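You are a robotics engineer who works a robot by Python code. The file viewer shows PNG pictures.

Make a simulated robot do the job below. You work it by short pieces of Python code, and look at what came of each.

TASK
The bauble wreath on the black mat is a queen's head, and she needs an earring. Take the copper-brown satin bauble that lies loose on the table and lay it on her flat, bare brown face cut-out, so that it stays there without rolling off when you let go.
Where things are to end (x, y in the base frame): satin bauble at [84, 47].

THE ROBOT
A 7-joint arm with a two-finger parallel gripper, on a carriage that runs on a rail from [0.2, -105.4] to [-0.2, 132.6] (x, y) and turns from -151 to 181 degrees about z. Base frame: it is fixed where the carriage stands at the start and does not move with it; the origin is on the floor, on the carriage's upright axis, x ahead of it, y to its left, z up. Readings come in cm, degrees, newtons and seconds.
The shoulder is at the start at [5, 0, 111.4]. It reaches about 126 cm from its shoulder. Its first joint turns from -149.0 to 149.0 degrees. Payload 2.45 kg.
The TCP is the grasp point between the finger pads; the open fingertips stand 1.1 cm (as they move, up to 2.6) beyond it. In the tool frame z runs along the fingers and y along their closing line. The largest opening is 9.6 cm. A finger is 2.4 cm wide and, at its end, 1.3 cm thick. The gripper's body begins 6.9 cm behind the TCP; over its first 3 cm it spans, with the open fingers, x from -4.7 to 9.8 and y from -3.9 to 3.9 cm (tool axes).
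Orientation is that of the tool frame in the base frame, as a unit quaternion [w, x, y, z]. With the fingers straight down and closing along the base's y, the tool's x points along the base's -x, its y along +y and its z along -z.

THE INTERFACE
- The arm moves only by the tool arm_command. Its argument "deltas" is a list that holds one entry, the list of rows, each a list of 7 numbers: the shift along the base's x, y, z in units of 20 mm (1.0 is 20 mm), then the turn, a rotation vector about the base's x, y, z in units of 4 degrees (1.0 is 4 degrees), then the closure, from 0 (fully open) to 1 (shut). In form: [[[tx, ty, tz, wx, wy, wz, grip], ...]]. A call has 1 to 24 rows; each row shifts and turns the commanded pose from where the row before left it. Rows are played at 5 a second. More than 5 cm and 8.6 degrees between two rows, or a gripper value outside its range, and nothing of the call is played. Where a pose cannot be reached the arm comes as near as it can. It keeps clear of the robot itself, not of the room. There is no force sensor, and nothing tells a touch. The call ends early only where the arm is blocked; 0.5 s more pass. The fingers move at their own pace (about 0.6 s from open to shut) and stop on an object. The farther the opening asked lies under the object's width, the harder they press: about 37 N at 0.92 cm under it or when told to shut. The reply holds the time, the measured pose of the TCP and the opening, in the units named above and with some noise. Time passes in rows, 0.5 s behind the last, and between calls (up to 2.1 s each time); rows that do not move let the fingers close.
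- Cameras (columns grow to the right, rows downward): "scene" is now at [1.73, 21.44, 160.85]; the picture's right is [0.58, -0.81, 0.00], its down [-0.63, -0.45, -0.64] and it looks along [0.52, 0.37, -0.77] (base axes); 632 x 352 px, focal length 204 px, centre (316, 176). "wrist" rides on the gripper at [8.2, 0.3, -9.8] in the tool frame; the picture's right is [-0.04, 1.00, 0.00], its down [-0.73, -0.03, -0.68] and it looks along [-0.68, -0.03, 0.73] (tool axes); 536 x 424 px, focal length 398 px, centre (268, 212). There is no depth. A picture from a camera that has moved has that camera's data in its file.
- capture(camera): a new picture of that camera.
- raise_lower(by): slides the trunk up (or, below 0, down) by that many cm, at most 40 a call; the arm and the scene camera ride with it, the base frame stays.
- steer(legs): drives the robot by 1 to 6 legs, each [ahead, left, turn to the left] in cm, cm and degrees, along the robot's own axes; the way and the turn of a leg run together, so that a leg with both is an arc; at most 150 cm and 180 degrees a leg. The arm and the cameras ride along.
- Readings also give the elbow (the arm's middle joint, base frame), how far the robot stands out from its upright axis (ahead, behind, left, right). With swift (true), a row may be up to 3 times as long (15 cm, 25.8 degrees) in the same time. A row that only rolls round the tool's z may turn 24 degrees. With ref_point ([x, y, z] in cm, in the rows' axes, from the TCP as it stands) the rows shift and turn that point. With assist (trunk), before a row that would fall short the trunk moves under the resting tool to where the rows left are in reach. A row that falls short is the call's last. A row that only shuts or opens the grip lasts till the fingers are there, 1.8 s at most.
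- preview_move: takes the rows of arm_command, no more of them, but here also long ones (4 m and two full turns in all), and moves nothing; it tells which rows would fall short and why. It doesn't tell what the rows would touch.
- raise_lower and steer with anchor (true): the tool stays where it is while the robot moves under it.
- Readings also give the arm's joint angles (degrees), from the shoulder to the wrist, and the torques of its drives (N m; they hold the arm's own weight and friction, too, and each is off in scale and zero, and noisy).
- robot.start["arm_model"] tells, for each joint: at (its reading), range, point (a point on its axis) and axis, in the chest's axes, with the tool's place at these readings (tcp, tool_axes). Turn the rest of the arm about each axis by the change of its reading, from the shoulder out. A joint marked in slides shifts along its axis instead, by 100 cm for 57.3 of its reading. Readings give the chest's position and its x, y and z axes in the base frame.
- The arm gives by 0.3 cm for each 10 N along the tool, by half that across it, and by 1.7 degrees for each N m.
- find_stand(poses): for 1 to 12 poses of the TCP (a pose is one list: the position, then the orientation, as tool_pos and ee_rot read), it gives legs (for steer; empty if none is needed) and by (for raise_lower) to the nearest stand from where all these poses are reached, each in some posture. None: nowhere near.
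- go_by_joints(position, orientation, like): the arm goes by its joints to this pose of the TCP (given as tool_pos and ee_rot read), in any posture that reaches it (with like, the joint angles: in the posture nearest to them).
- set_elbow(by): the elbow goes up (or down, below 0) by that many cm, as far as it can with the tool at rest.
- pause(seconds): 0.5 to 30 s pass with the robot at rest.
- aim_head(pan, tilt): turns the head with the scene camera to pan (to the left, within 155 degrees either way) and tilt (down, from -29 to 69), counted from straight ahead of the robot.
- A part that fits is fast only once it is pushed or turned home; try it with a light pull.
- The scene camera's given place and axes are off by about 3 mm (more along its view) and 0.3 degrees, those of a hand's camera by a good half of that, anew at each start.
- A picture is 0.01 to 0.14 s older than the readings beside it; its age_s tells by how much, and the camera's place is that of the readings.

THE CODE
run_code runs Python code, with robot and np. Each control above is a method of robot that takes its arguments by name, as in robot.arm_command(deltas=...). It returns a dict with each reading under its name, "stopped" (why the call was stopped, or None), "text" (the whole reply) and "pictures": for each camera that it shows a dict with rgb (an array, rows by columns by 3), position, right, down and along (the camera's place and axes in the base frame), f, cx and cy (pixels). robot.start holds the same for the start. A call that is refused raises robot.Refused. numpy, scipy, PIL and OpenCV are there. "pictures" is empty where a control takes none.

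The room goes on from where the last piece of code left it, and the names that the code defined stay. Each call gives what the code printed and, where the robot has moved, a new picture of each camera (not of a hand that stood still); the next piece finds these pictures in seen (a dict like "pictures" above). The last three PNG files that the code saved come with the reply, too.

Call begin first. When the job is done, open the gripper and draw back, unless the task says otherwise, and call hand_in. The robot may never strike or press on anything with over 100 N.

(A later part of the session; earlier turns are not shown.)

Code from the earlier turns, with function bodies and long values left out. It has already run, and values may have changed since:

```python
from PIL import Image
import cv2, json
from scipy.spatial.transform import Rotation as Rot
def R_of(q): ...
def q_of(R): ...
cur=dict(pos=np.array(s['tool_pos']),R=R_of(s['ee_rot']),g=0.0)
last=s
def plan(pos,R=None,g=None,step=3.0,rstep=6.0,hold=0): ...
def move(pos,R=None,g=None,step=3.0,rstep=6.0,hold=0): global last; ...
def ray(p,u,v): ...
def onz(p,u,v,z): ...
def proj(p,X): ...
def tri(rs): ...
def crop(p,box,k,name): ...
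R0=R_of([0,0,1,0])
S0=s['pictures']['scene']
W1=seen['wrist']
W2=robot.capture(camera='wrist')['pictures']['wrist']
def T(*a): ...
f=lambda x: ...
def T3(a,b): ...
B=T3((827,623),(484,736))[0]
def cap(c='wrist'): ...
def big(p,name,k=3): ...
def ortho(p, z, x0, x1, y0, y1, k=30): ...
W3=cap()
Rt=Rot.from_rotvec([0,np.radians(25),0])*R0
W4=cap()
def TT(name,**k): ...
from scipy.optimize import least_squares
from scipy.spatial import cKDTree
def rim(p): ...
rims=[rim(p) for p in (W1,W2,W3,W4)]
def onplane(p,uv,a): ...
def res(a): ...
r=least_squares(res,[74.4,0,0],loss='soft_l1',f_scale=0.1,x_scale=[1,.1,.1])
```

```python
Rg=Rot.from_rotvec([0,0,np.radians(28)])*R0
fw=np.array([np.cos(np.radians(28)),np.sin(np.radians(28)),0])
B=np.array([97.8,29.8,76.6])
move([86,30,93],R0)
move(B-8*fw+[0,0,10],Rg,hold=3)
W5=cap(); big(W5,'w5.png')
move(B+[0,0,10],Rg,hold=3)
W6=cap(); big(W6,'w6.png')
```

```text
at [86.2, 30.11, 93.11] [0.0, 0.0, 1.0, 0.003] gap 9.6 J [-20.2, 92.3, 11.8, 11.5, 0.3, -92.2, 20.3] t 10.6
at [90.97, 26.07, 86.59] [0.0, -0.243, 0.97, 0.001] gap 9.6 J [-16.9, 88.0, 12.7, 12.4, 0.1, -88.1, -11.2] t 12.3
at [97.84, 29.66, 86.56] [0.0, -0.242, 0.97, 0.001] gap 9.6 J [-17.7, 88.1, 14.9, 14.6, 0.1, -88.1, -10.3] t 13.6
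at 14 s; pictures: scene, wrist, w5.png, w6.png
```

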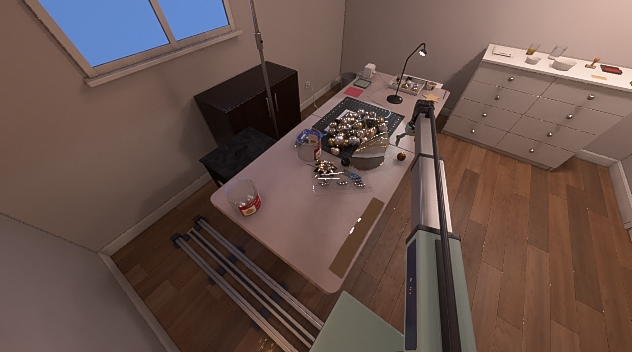

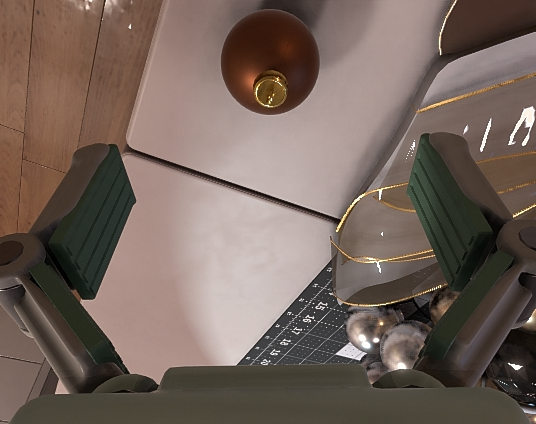

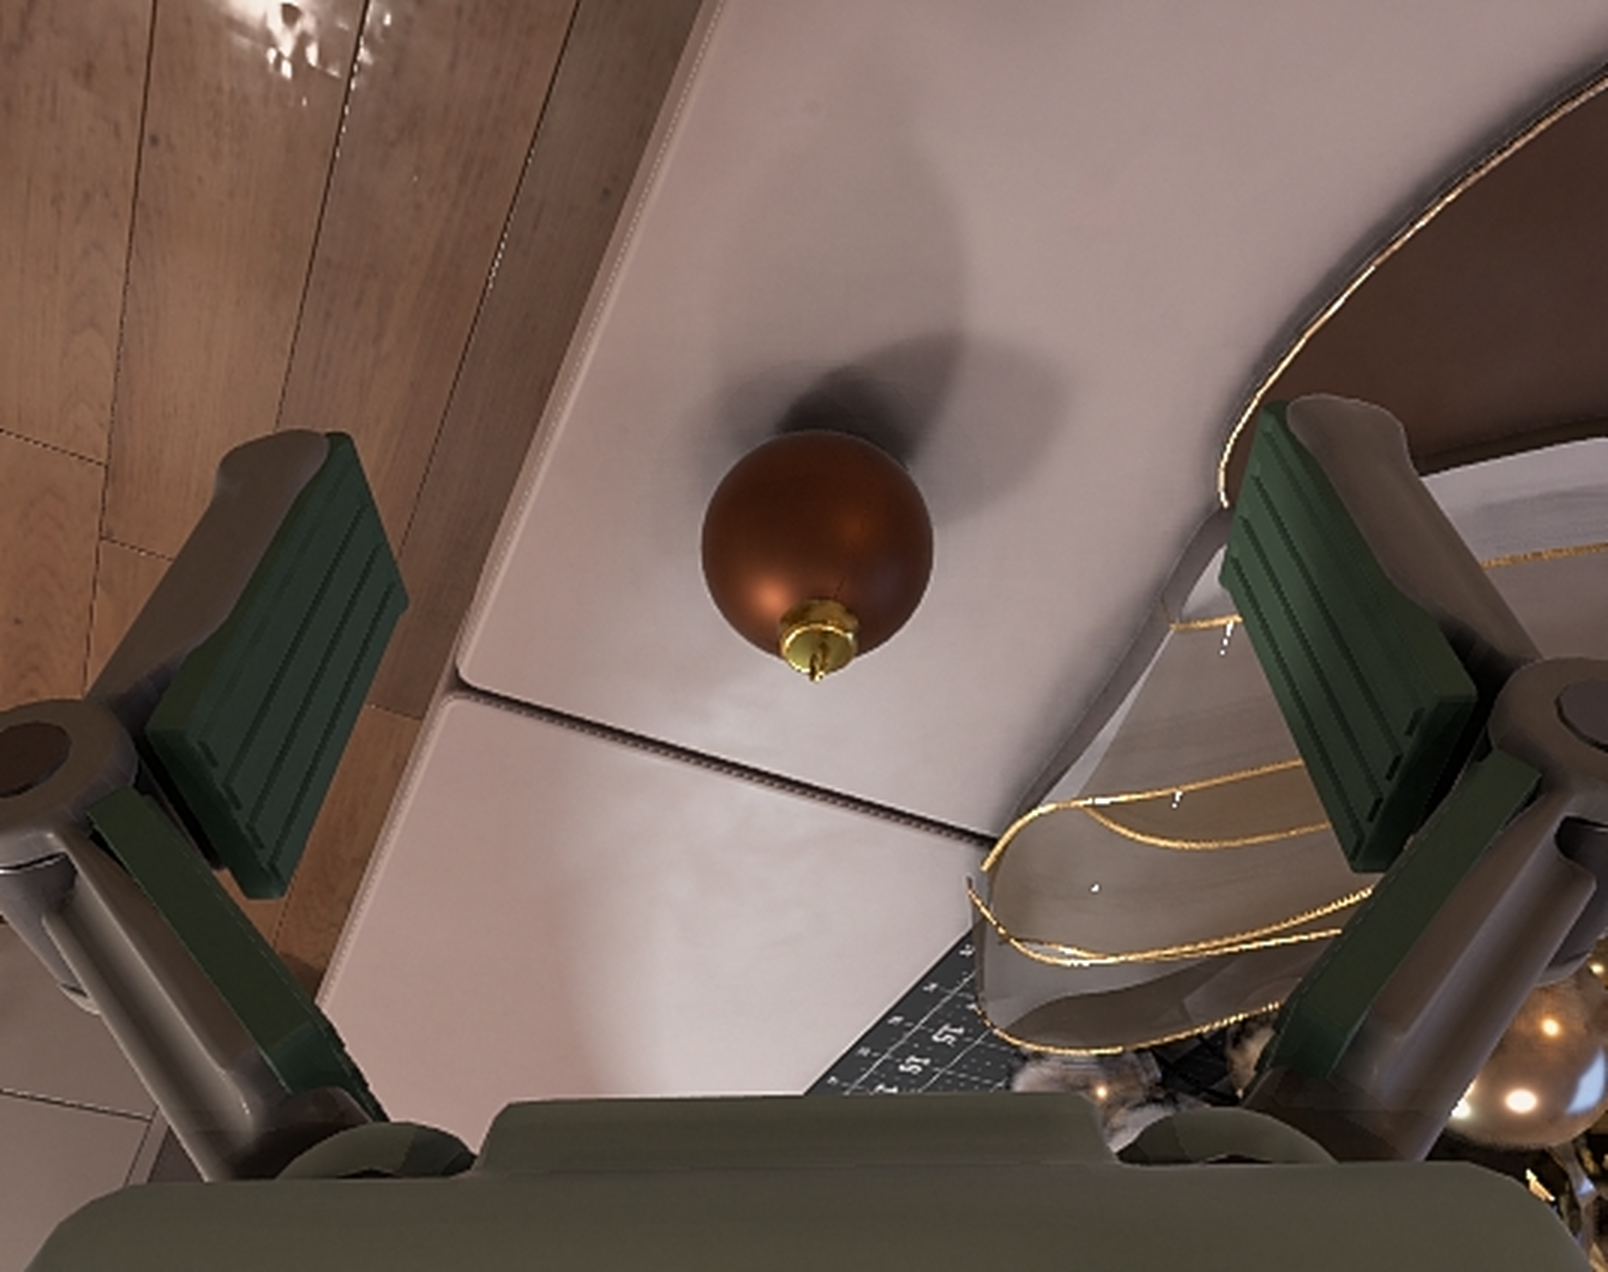

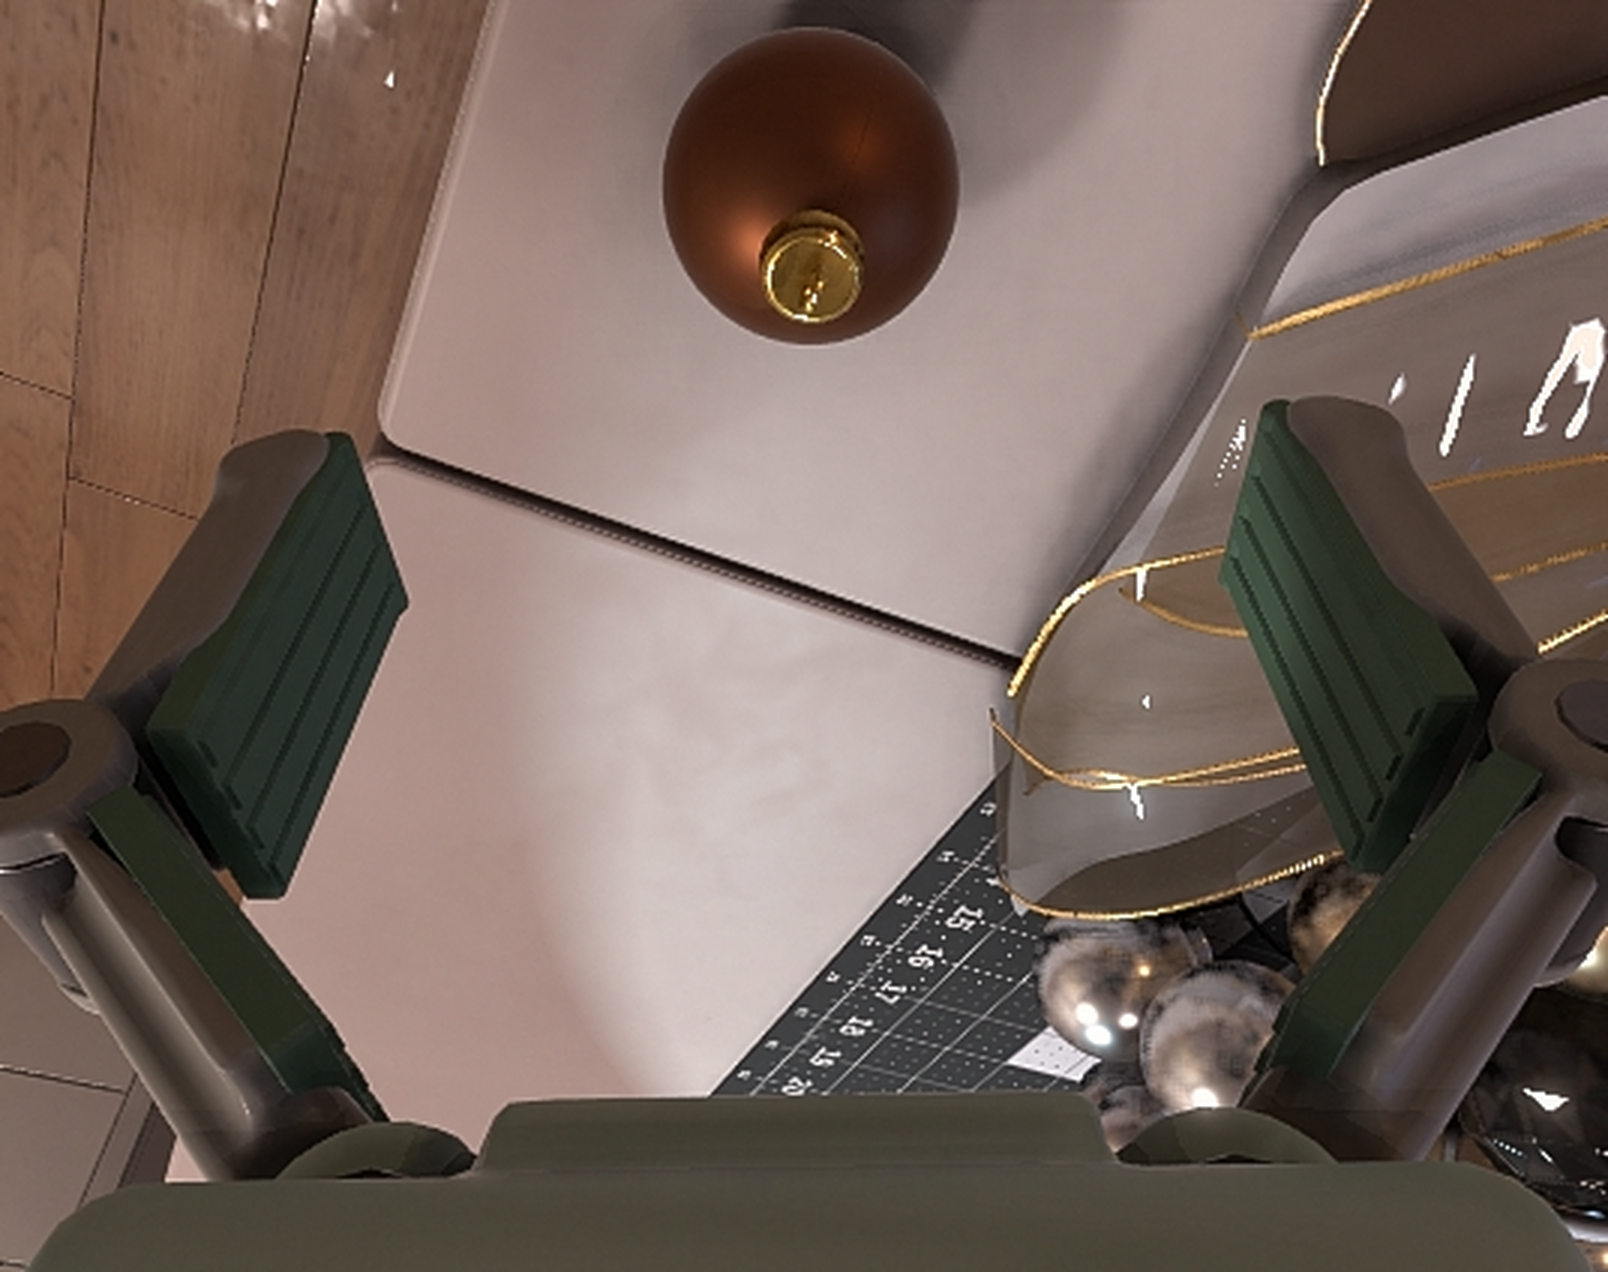

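```python
def outline(p,c,r,n=72,span=6):
    from scipy.ndimage import map_coordinates, gaussian_filter
    g=gaussian_filter(p['rgb'][:,:,1].astype(float),0.5); pts=[]
    for a in np.linspace(0,2*np.pi,n,endpoint=False):
        t=np.arange(r-span,r+span,0.1); u=c[0]+t*np.cos(a); v=c[1]+t*np.sin(a)
        val=map_coordinates(g,[v-.5,u-.5],order=1); dv=np.gradient(val); dv=np.convolve(dv,np.ones(9)/9,'same'); i=np.argmax(dv)
        if dv[i]>1.0: pts.append((u[i],v[i]))
    return np.array(pts)
def cone(p,pts):
    D=np.array([ray(p,*q)[1] for q in pts]); m=D.mean(0); m/=np.linalg.norm(m)
    def rs(x):
        a=m+x[0]*np.array(p['right'])+x[1]*np.array(p['down']); a/=np.linalg.norm(a); return (np.arccos(D@a)-x[2])*p['f']
    r=least_squares(rs,[0,0,0.1],loss='cauchy',f_scale=0.4); x=r.x
    a=m+x[0]*np.array(p['right'])+x[1]*np.array(p['down']); a/=np.linalg.norm(a)
    return np.array(p['position']),a,x[2],np.median(abs(r.fun))
C=[cone(p,outline(p,np.array(c)/3,r/3)) for p,c,r in ((W1,(827,623),58),(W2,(484,736),61),(W5,(817,547),116),(W6,(811,186),153))]
X,e=tri([(c[0],c[1]) for c in C]); print(X,e,[2*np.sin(c[2])*np.linalg.norm(X-c[0]) for c in C],[c[3] for c in C])
X2,e=tri([(c[0],c[1]) for c in C[2:]]); print(X2,e,[2*np.sin(c[2])*np.linalg.norm(X2-c[0]) for c in C])
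for c in C: print(c[0]+c[1]*2.5/np.sin(c[2]))
print(T((W5,1225/3,507/3),(W6,1322/3,164/3),(W4,551/3,844/3),(W3,597/3,712/3)))
print(T((W5,457/3,688/3),(W6,385/3,452/3),(W1,718/3,742/3)))
```

```text
[97.90587142 29.8446402  76.54180802] [0.04792008164154827, 0.05492305512244356, 0.01741618606991321, 0.03442484898444086] [np.float64(4.922242715569993), np.float64(4.917460243262766), np.float64(4.957739410058345), np.float64(4.953666814458501)] [np.float64(0.1304385651836176), np.float64(0.1503776938329735), np.float64(0.12139561251001987), np.float64(0.19597147587876157)]
[97.86768288 29.81755642 76.60970255] [0.023121386875747784, 0.02312138687573589] [np.float64(4.91488181842542), np.float64(4.91140829890431), np.float64(4.941889182395163), np.float64(4.9351210549989295)]
[98.40736529 29.83698987 75.91812765]
[98.55081515 29.61323831 76.01567597]
[98.02375155 29.92331454 76.37452531]
[97.97388185 29.84524057 76.34962686]
(array([94.09327607, 38.36111293, 74.61890855]), [0.049185910426014424, 0.042495148223786985, 0.08855165425750165, 0.0984128008366946])
(array([108.40684955,  24.18585928,  73.69823595]), [0.07937069308004133, 0.07155085154690777, 0.14059074904385355])
at 14 s; pictures: none, as the robot has not moved
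```

```python
B=np.array([97.9,29.85,76.55])
move([B[0],B[1],83],Rg,g=0.27,step=1.5,hold=3)
W7=cap()
move([B[0],B[1],77.3],Rg,step=0.8,hold=3)
W8=cap(); big(W8,'w8.png',2)
print(proj(W8,B), last['joint torques'])
```

```text
at [97.8, 29.85, 82.96] [0.0, -0.242, 0.97, 0.001] gap 7.0 J [-17.8, 86.0, 15.0, 14.7, 0.1, -86.0, -10.2] t 14.9
at [97.61, 30.06, 77.38] [0.0, -0.242, 0.97, 0.001] gap 7.0 J [-17.9, 82.7, 15.1, 14.9, 0.1, -82.8, -10.1] t 17.2
[263.95905919 173.91248171] [0.12, 23.89, -3.82, -2.33, -0.12, -0.11, -0.12]
at 17 s; pictures: scene, wrist, w8.png
```

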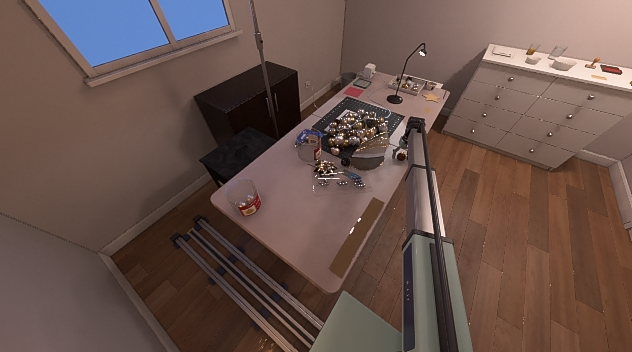

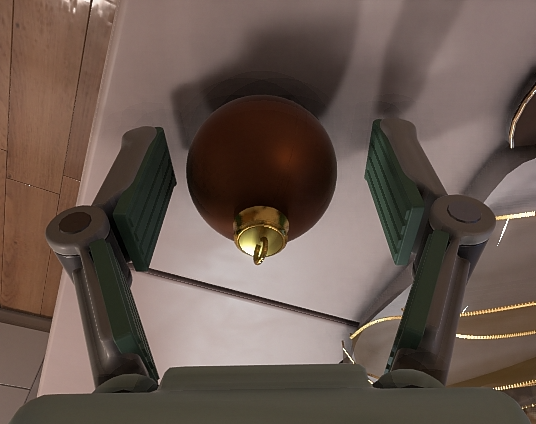

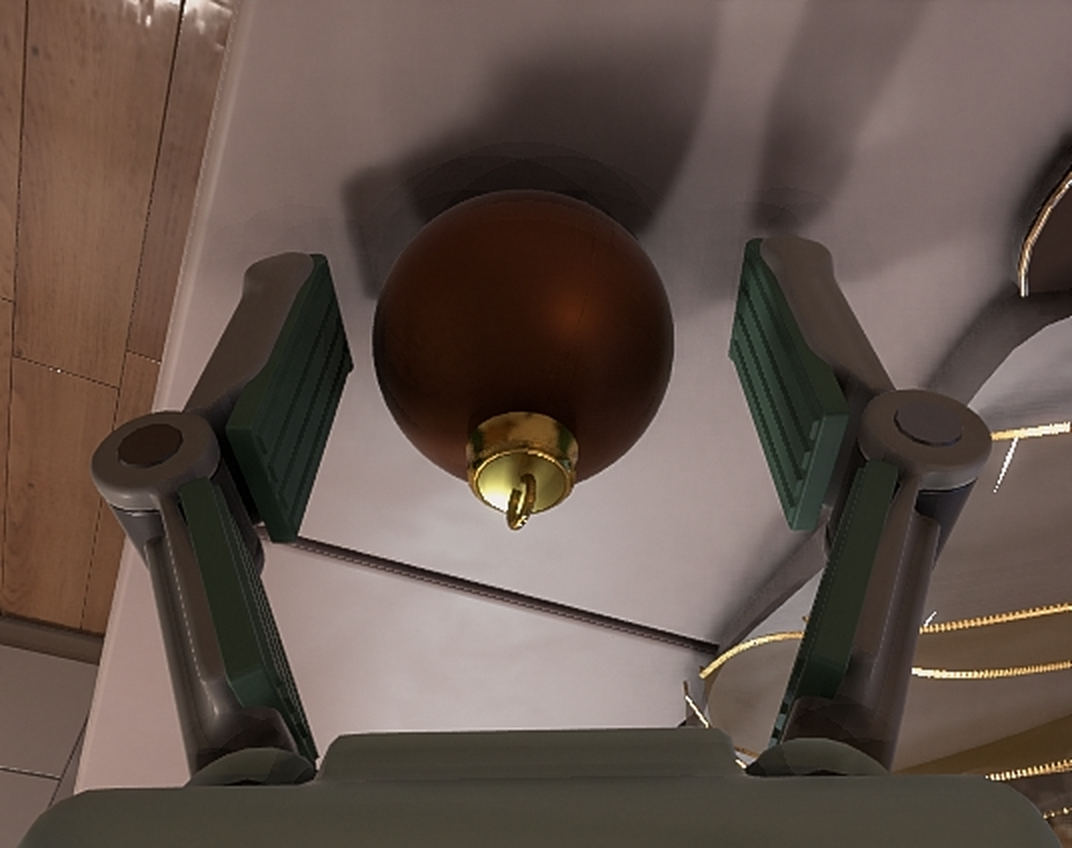

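```python
ty=Rg.apply([0,1,0]); print(ty)
def avg(n=4):
    P=[robot.capture(camera='wrist') for i in range(n)]
    a=np.array([p['tool_pos'] for p in P]); print('avg',a.mean(0).round(2),a.std(0).round(2),[p['finger_gap'] for p in P]); return P[-1]['pictures']['wrist']
avg()
move(cur['pos']-0.27*ty,hold=2)
move(cur['pos'],g=1-5.6/9.6,hold=3)
W9=avg(); big(W9,'w9.png',2)
c=cone(W9,outline(W9,(270,169),75,span=8)); print(c[0]+c[1]*2.475/np.sin(c[2]),proj(W9,c[0]+c[1]*10),c[3])
```

```text
[-0.46947156  0.88294759  0.        ]
Traceback (most recent call last):
  File "code10", line 6, in <module>
    avg()
    ~~~^^
  File "code10", line 5, in avg
    a=np.array([p['tool_pos'] for p in P]); print('avg',a.mean(0).round(2),a.std(0).round(2),[p['finger_gap'] for p in P]); return P[-1]['pictures']['wrist']
                ~^^^^^^^^^^^^
KeyError: 'tool_pos'
at 17 s; pictures: none, as the robot has not moved
```

```python
def avg(n=3):
    P=[robot.pause(seconds=0.5) for i in range(n)]
    a=np.array([p['tool_pos'] for p in P]); print('avg',a.mean(0).round(2),a.std(0).round(2),[p['finger_gap'] for p in P],np.mean([p['joint torques'] for p in P],0).round(2)); return cap()
avg()
move(cur['pos']-0.27*ty,hold=2)
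move(cur['pos'],g=1-5.6/9.6,hold=3)
W9=avg(); big(W9,'w9.png',2)
c=cone(W9,outline(W9,(270,169),75,span=8)); print(c[0]+c[1]*2.475/np.sin(c[2]),proj(W9,c[0]+c[1]*10),c[3])
```

```text
avg [97.6  30.05 77.38] [0. 0. 0.] [7.0, 7.0, 7.0] [-0.22 24.44 -3.08 -2.6  -0.19 -0.12 -0.05]
at [97.99, 29.72, 77.31] [0.0, -0.242, 0.97, 0.001] gap 7.0 J [-17.7, 82.7, 15.1, 14.9, 0.1, -82.8, -10.3] t 19.4
at [97.99, 29.71, 77.31] [0.0, -0.242, 0.97, 0.001] gap 5.62 J [-17.7, 82.7, 15.1, 14.9, 0.1, -82.8, -10.3] t 20.8
avg [97.99 29.71 77.31] [0. 0. 0.] [5.62, 5.62, 5.62] [ 0.15 24.32 -3.11 -2.9  -0.12 -0.06 -0.12]
[97.96031689 29.79542569 76.60394707] [271.6555728  173.51239737] 0.16439468155672665
at 22 s; pictures: scene, wrist, w9.png
```

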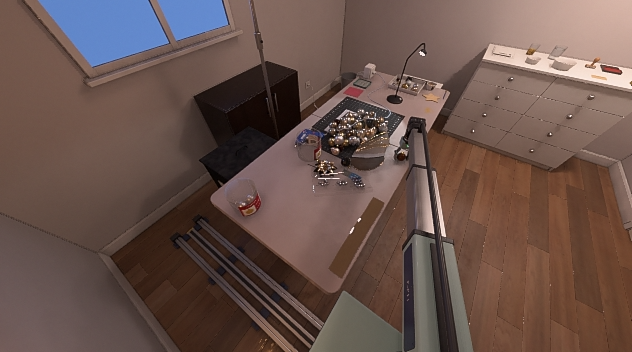

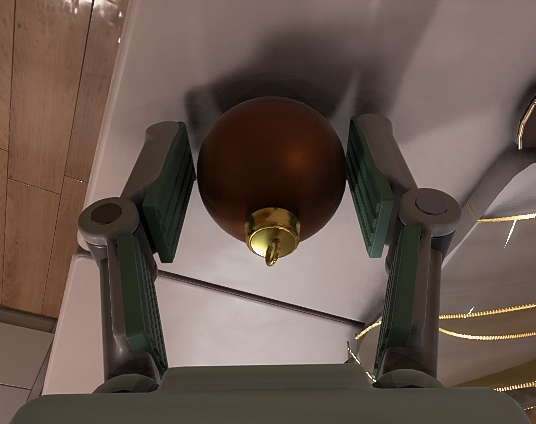

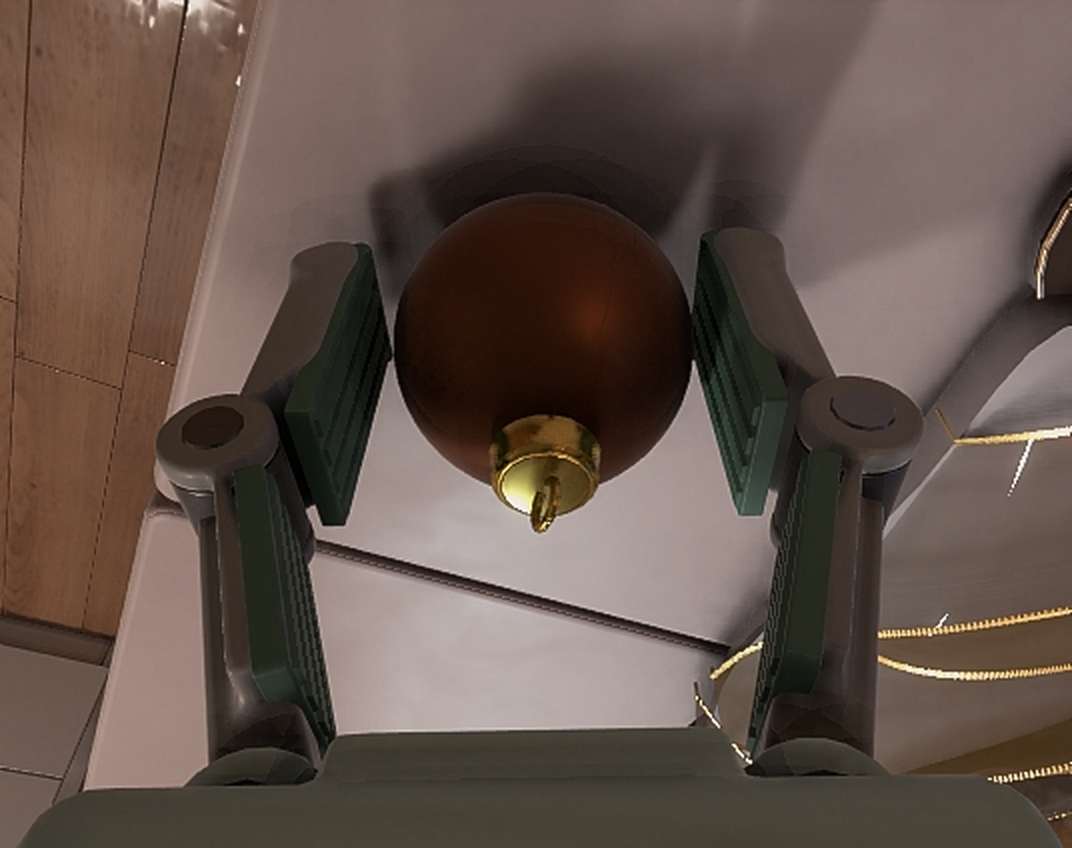

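```python
move(cur['pos'],g=1-5.15/9.6,hold=2)
move(cur['pos'],g=1-4.6/9.6,hold=3)
W10=avg(2); big(W10,'w10.png',2)
def ballfit(p,c0=(271,169),r=75,span=8):
    c=cone(p,outline(p,c0,r,span=span)); X=c[0]+c[1]*2.475/np.sin(c[2]); print('ball',X.round(2),'px',proj(p,X).round(2),'r',round(c[2]*p['f'],2),'res',round(c[3],2)); return X
ballfit(W10); grasp_tcp=np.array(last['tool_pos'])
```

```text
at [97.99, 29.71, 77.3] [0.0, -0.242, 0.97, 0.001] gap 5.09 J [-17.7, 82.7, 15.1, 14.9, 0.1, -82.8, -10.3] t 23.3
at [97.99, 29.7, 77.32] [0.0, -0.242, 0.97, 0.001] gap 4.91 J [-17.7, 82.8, 15.1, 14.9, 0.1, -82.8, -10.3] t 24.5
avg [97.99 29.7  77.32] [0. 0. 0.] [4.91, 4.91] [-0.12 24.3  -2.88 -2.64 -0.12 -0.08  0.03]
ball [98.   29.7  76.61] px [269.03 173.21] r 73.83 res 0.22
at 26 s; pictures: scene, wrist, w10.png
```

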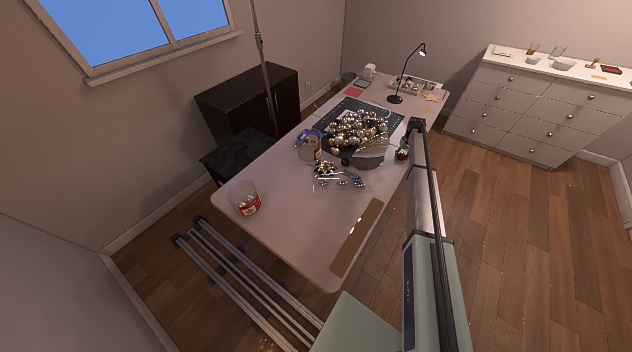

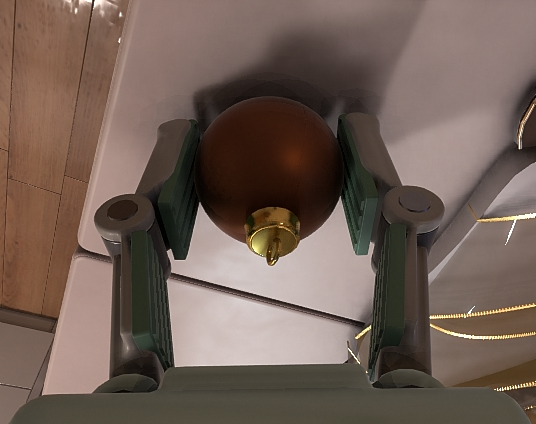

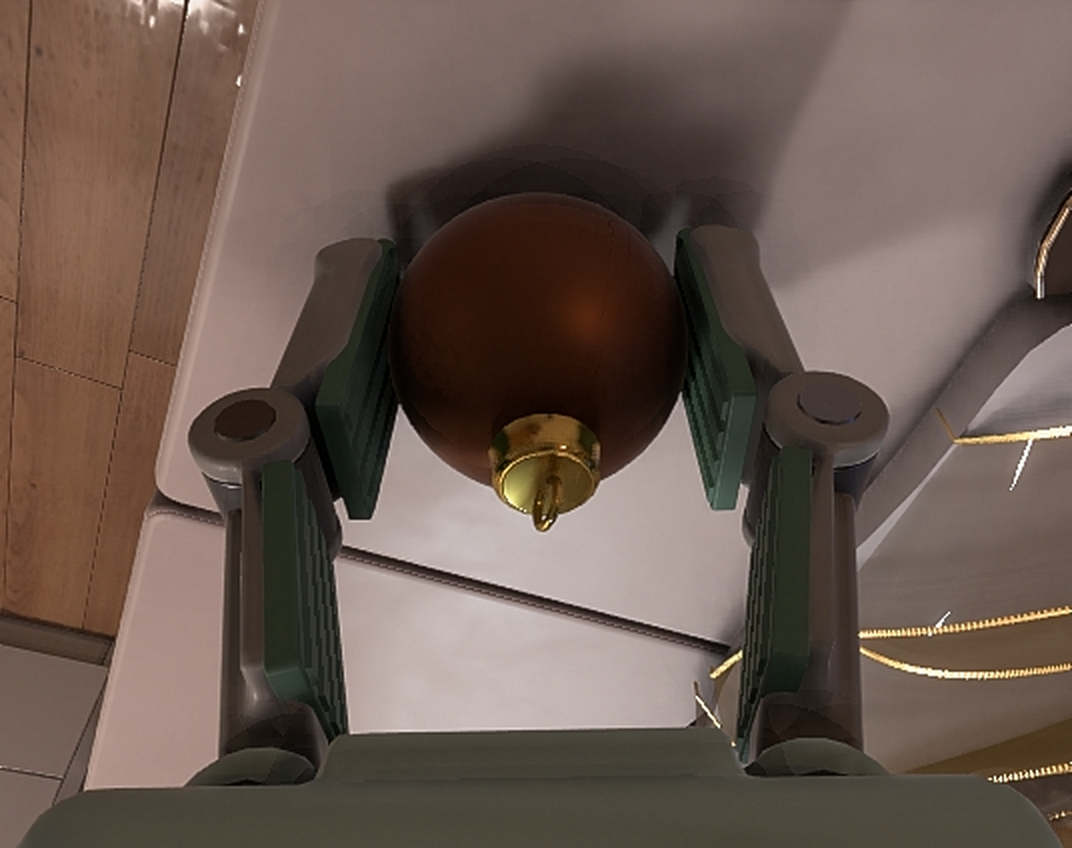

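```python
move(cur['pos']+[0,0,2],step=0.5,hold=2)
W11=cap(); ballfit(W11)
```

```text
at [97.83, 29.65, 79.33] [0.0, -0.242, 0.97, 0.001] gap 4.91 J [-17.7, 84.0, 15.1, 14.8, 0.1, -84.0, -10.3] t 26.8
ball [98.02 29.71 78.62] px [268.98 173.21] r 73.85 res 0.18
at 27 s; pictures: scene, wrist
```

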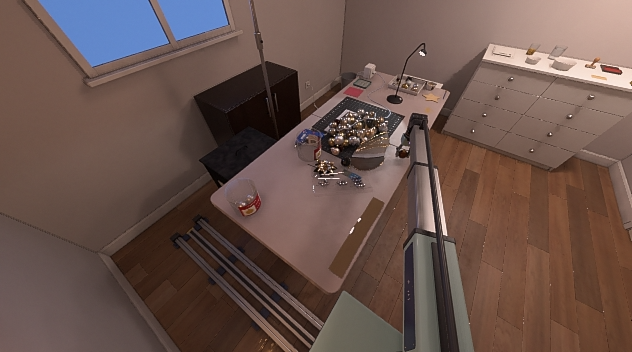

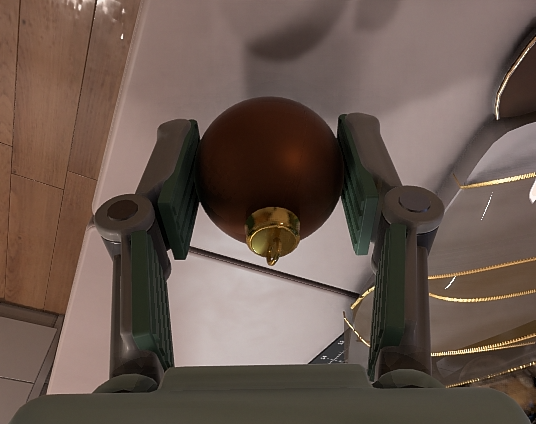

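```python
move([97.9,29.7,87],step=1.5)
move([85,36,87],step=2)
move([83.8,46.9,87],step=2,hold=2)
W12=cap(); ballfit(W12); big(W12,'w12.png',2)
move([83.8,46.9,81],step=1,hold=2)
W13=avg(1); ballfit(W13); big(W13,'w13.png',3)
```

```text
at [97.85, 29.71, 87.12] [0.0, -0.242, 0.97, 0.001] gap 4.91 J [-17.7, 88.5, 14.9, 14.6, 0.1, -88.5, -10.3] t 28.6
at [85.04, 36.01, 87.04] [0.0, -0.242, 0.97, 0.0] gap 4.59 J [-24.2, 88.2, 12.1, 11.8, 0.0, -88.2, -3.8] t 30.7
at [83.96, 46.97, 87.14] [0.0, -0.242, 0.97, 0.0] gap 4.59 J [-30.7, 88.3, 13.3, 13.0, 0.0, -88.4, 2.7] t 32.6
ball [84.1  47.02 85.6 ] px [269.39 167.56] r 70.94 res 2.68
at [83.77, 46.9, 81.07] [0.0, -0.242, 0.97, 0.001] gap 4.59 J [-30.7, 84.6, 13.3, 13.1, 0.1, -84.6, 2.7] t 35.0
avg [83.76 46.89 81.05] [0. 0. 0.] [4.59] [-5.000e-01  2.307e+01 -2.260e+00 -1.900e+00 -3.000e-02 -1.000e-02
 -4.000e-02]
ball [84.28 47.18 79.4 ] px [271.85 169.48] r 68.86 res 2.22
at 36 s; pictures: scene, wrist, w12.png, w13.png
```

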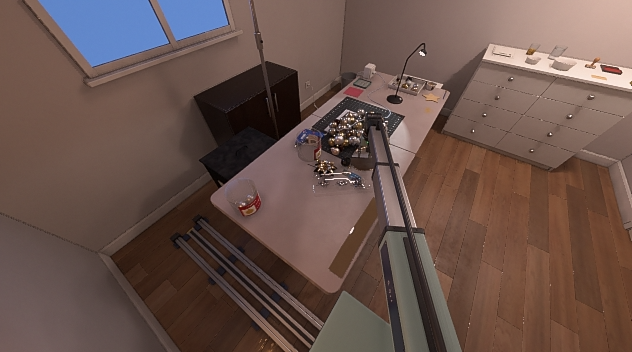

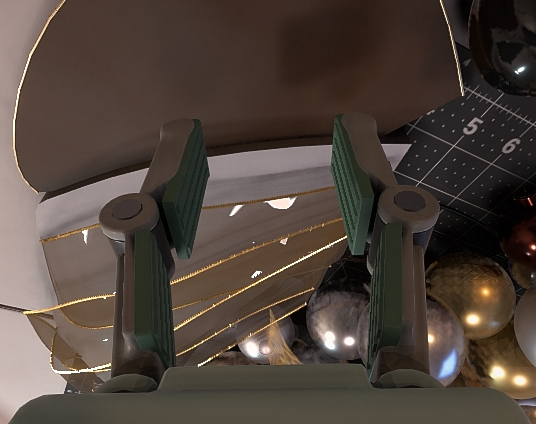

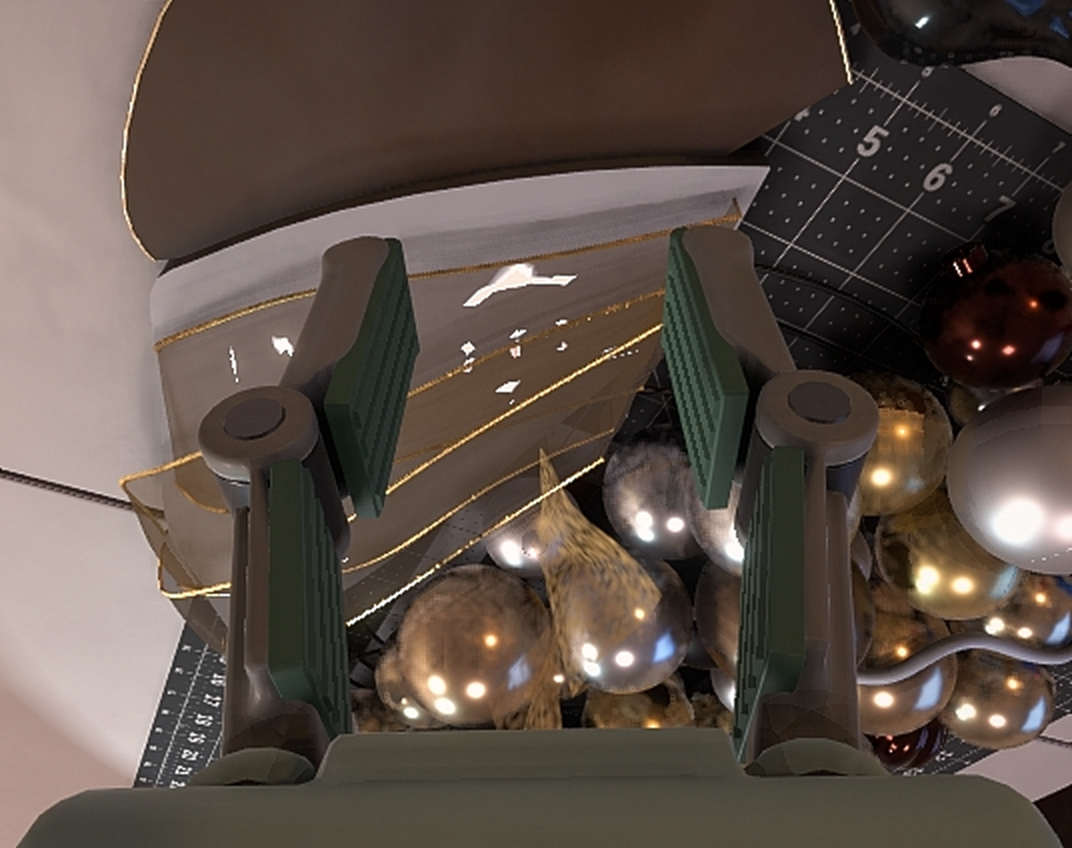

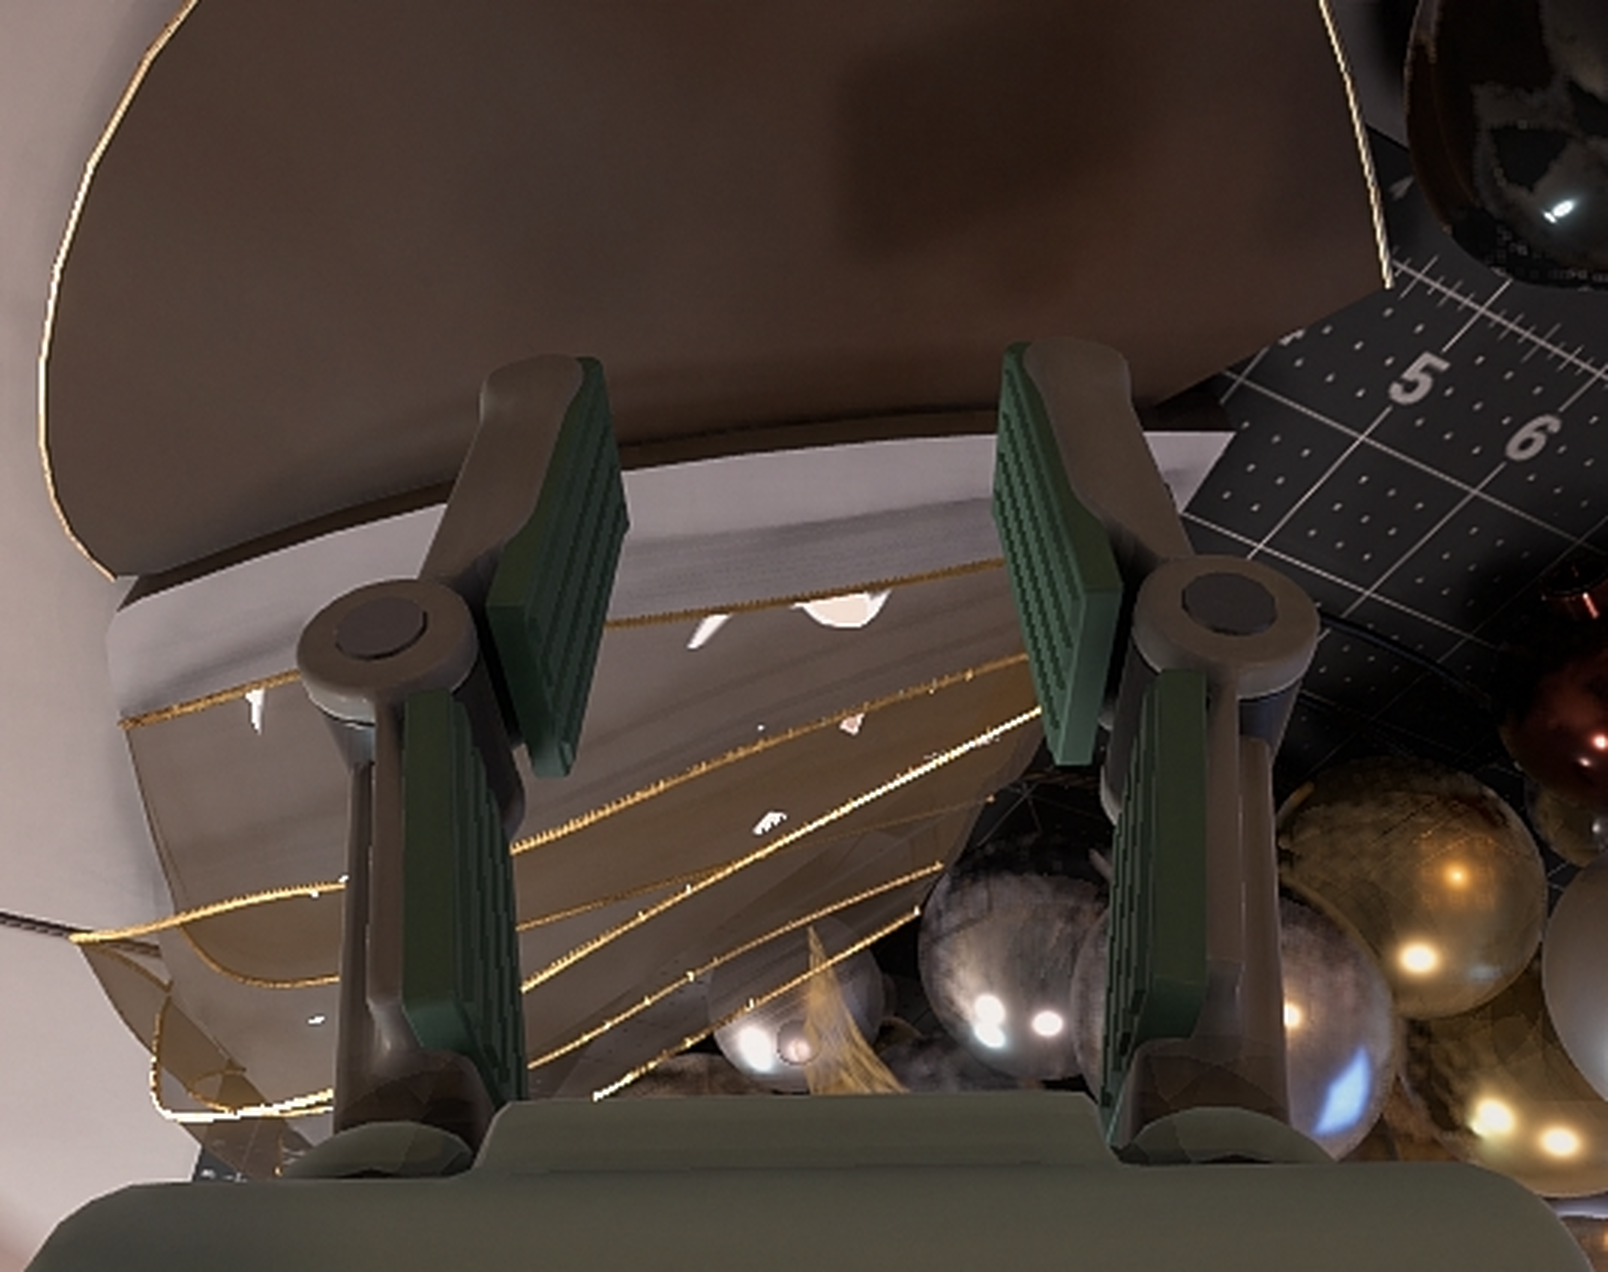

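```python
move([83.8,46.9,95],step=2)
move([66,28,108],R0,g=0,hold=2)
S1=cap('scene'); big(S1,'s1.png',3)
W14=cap(); big(W14,'w14.png',2)
```

```text
at [83.73, 47.04, 95.17] [0.0, -0.242, 0.97, 0.001] gap 4.59 J [-30.9, 93.3, 13.3, 13.0, 0.1, -93.3, 2.8] t 37.4
at [66.01, 27.73, 108.12] [0.0, -0.003, 1.0, 0.001] gap 9.59 J [-24.5, 105.4, 6.8, 6.6, 0.2, -105.3, 24.3] t 39.9
at 40 s; pictures: scene, wrist, s1.png, w14.png
```

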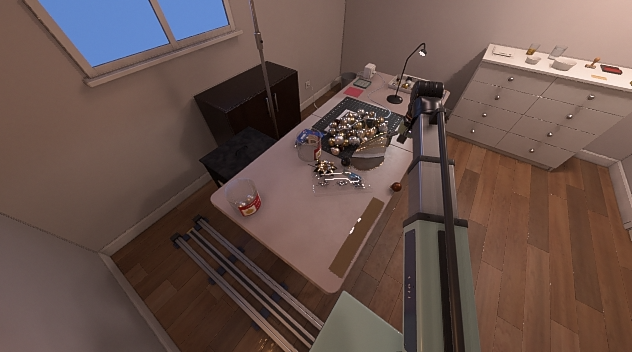

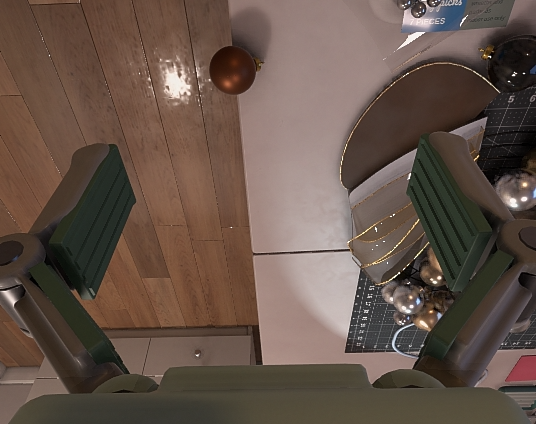

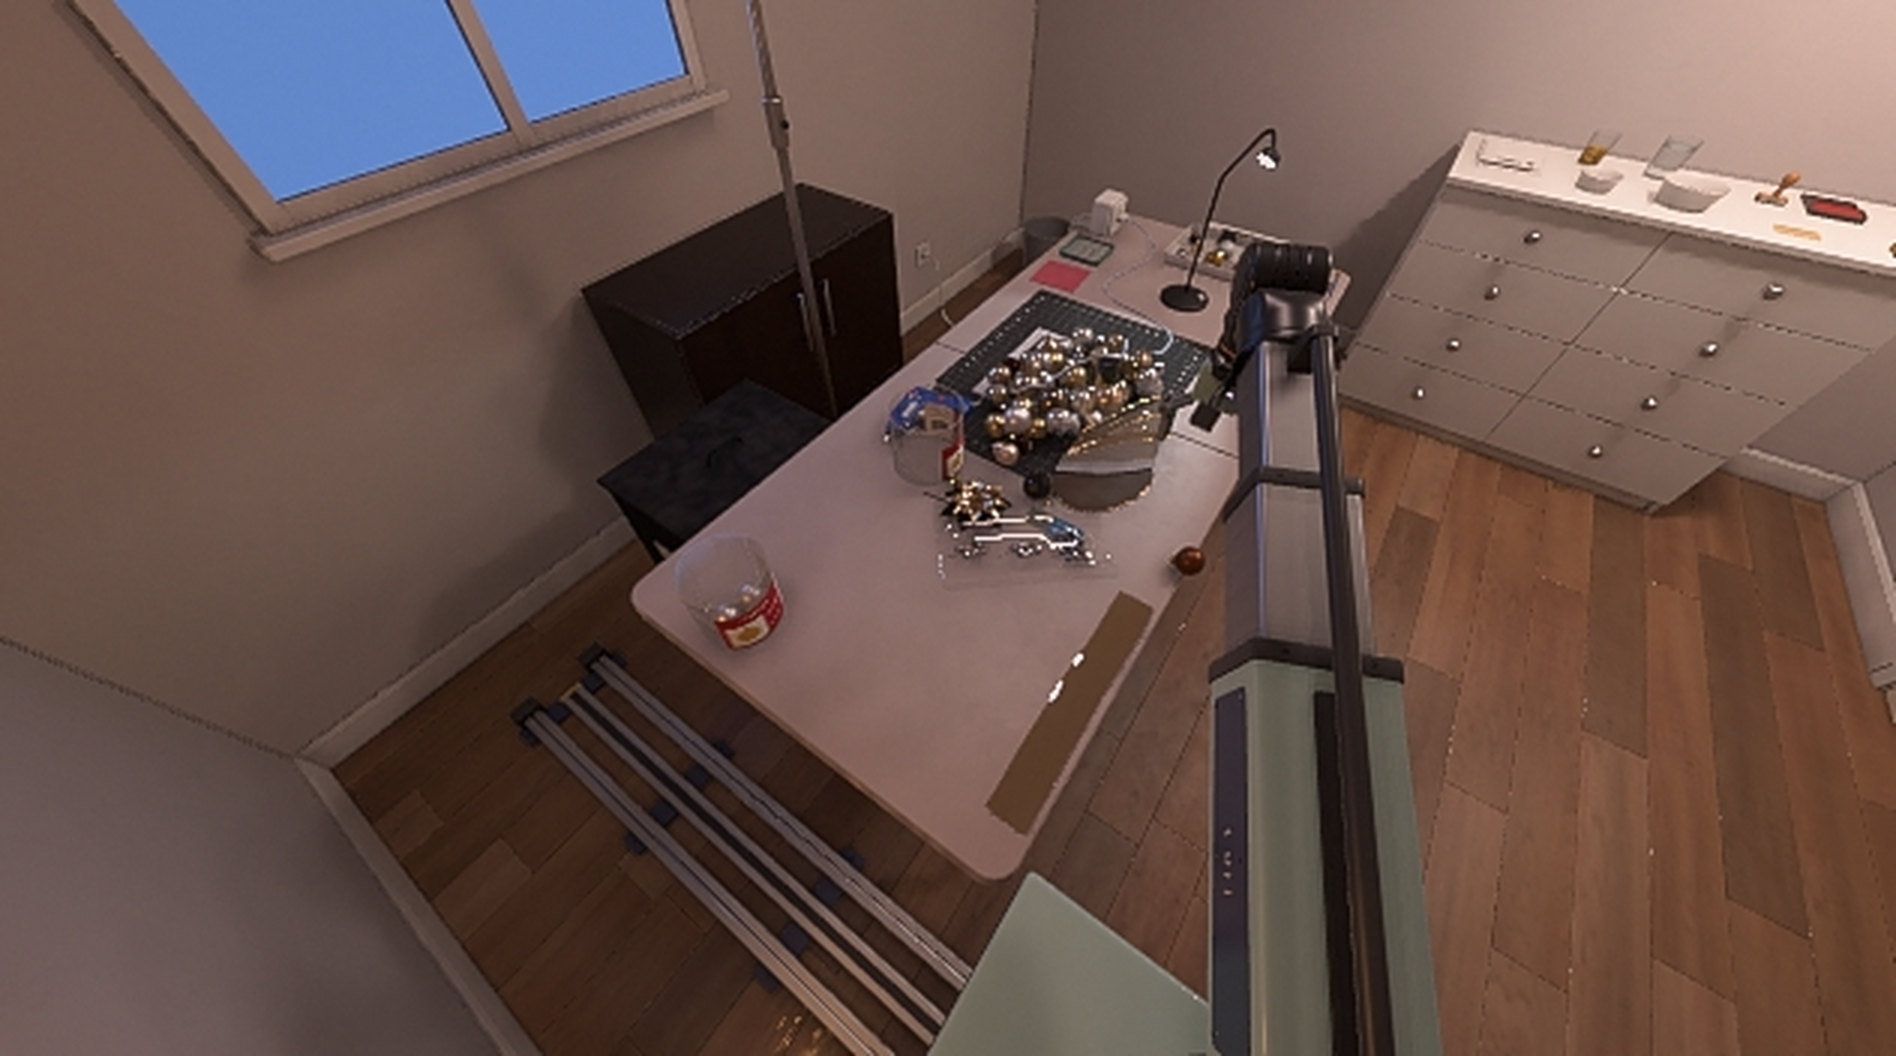

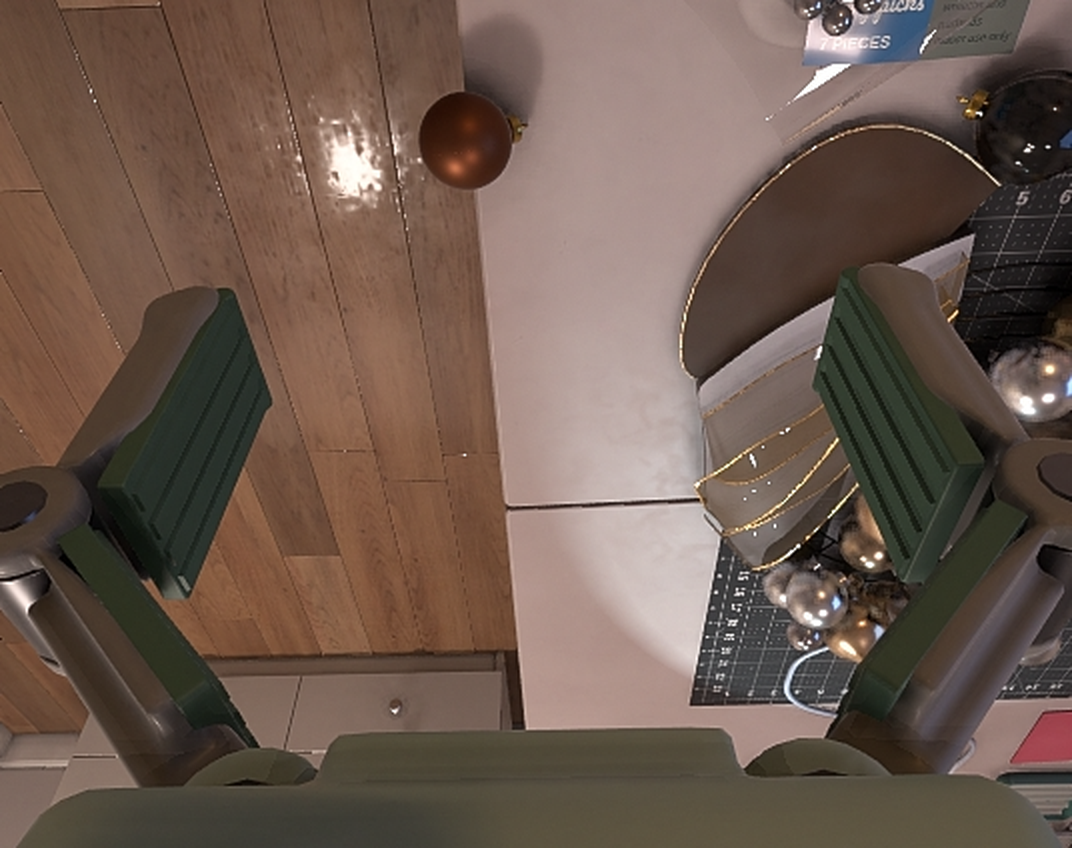

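```python
def ballfit(p,c0,r,span=5):
    c=cone(p,outline(p,c0,r,span=span)); X=c[0]+c[1]*2.475/np.sin(c[2]); print('ball',X.round(2),'onz',(c[0]+c[1]*(76.58-c[0][2])/c[1][2]).round(2),'px',proj(p,X).round(2),'r',round(c[2]*p['f'],2),'res',round(c[3],2)); return X,c
print(onz(W14,233,70,76.55), onz(W14,232,20,74.05),onz(W14,240,110,74.05),onz(W14,253,253,74.05))
ballfit(W14,(233,70),23); ballfit(seen['wrist'],(233,70),23)
move([68,25,90],R0,step=3,hold=2)
W15=cap(); big(W15,'w15.png',3)
print(proj(W15,onz(W14,233,70,76.55)))
```

```text
[75.57199111 23.96307664 76.55      ] [71.32001781 24.11144414 74.05      ] [81.63567167 24.08325797 74.05      ] [107.87804296  24.05959257  74.05      ]
ball [75.82 23.9  76.21] onz [75.66 23.94 76.58] px [232.8   70.91] r 21.6 res 0.2
ball [75.8  23.89 76.25] onz [75.66 23.93 76.58] px [232.7   70.92] r 21.62 res 0.21
at [68.12, 25.39, 89.86] [-0.001, -0.003, 1.0, 0.001] gap 9.59 J [-21.8, 90.2, 6.4, 6.2, 0.2, -90.2, 21.5] t 41.7
[251.93110759 149.80235764]
at 42 s; pictures: scene, wrist, w15.png
```

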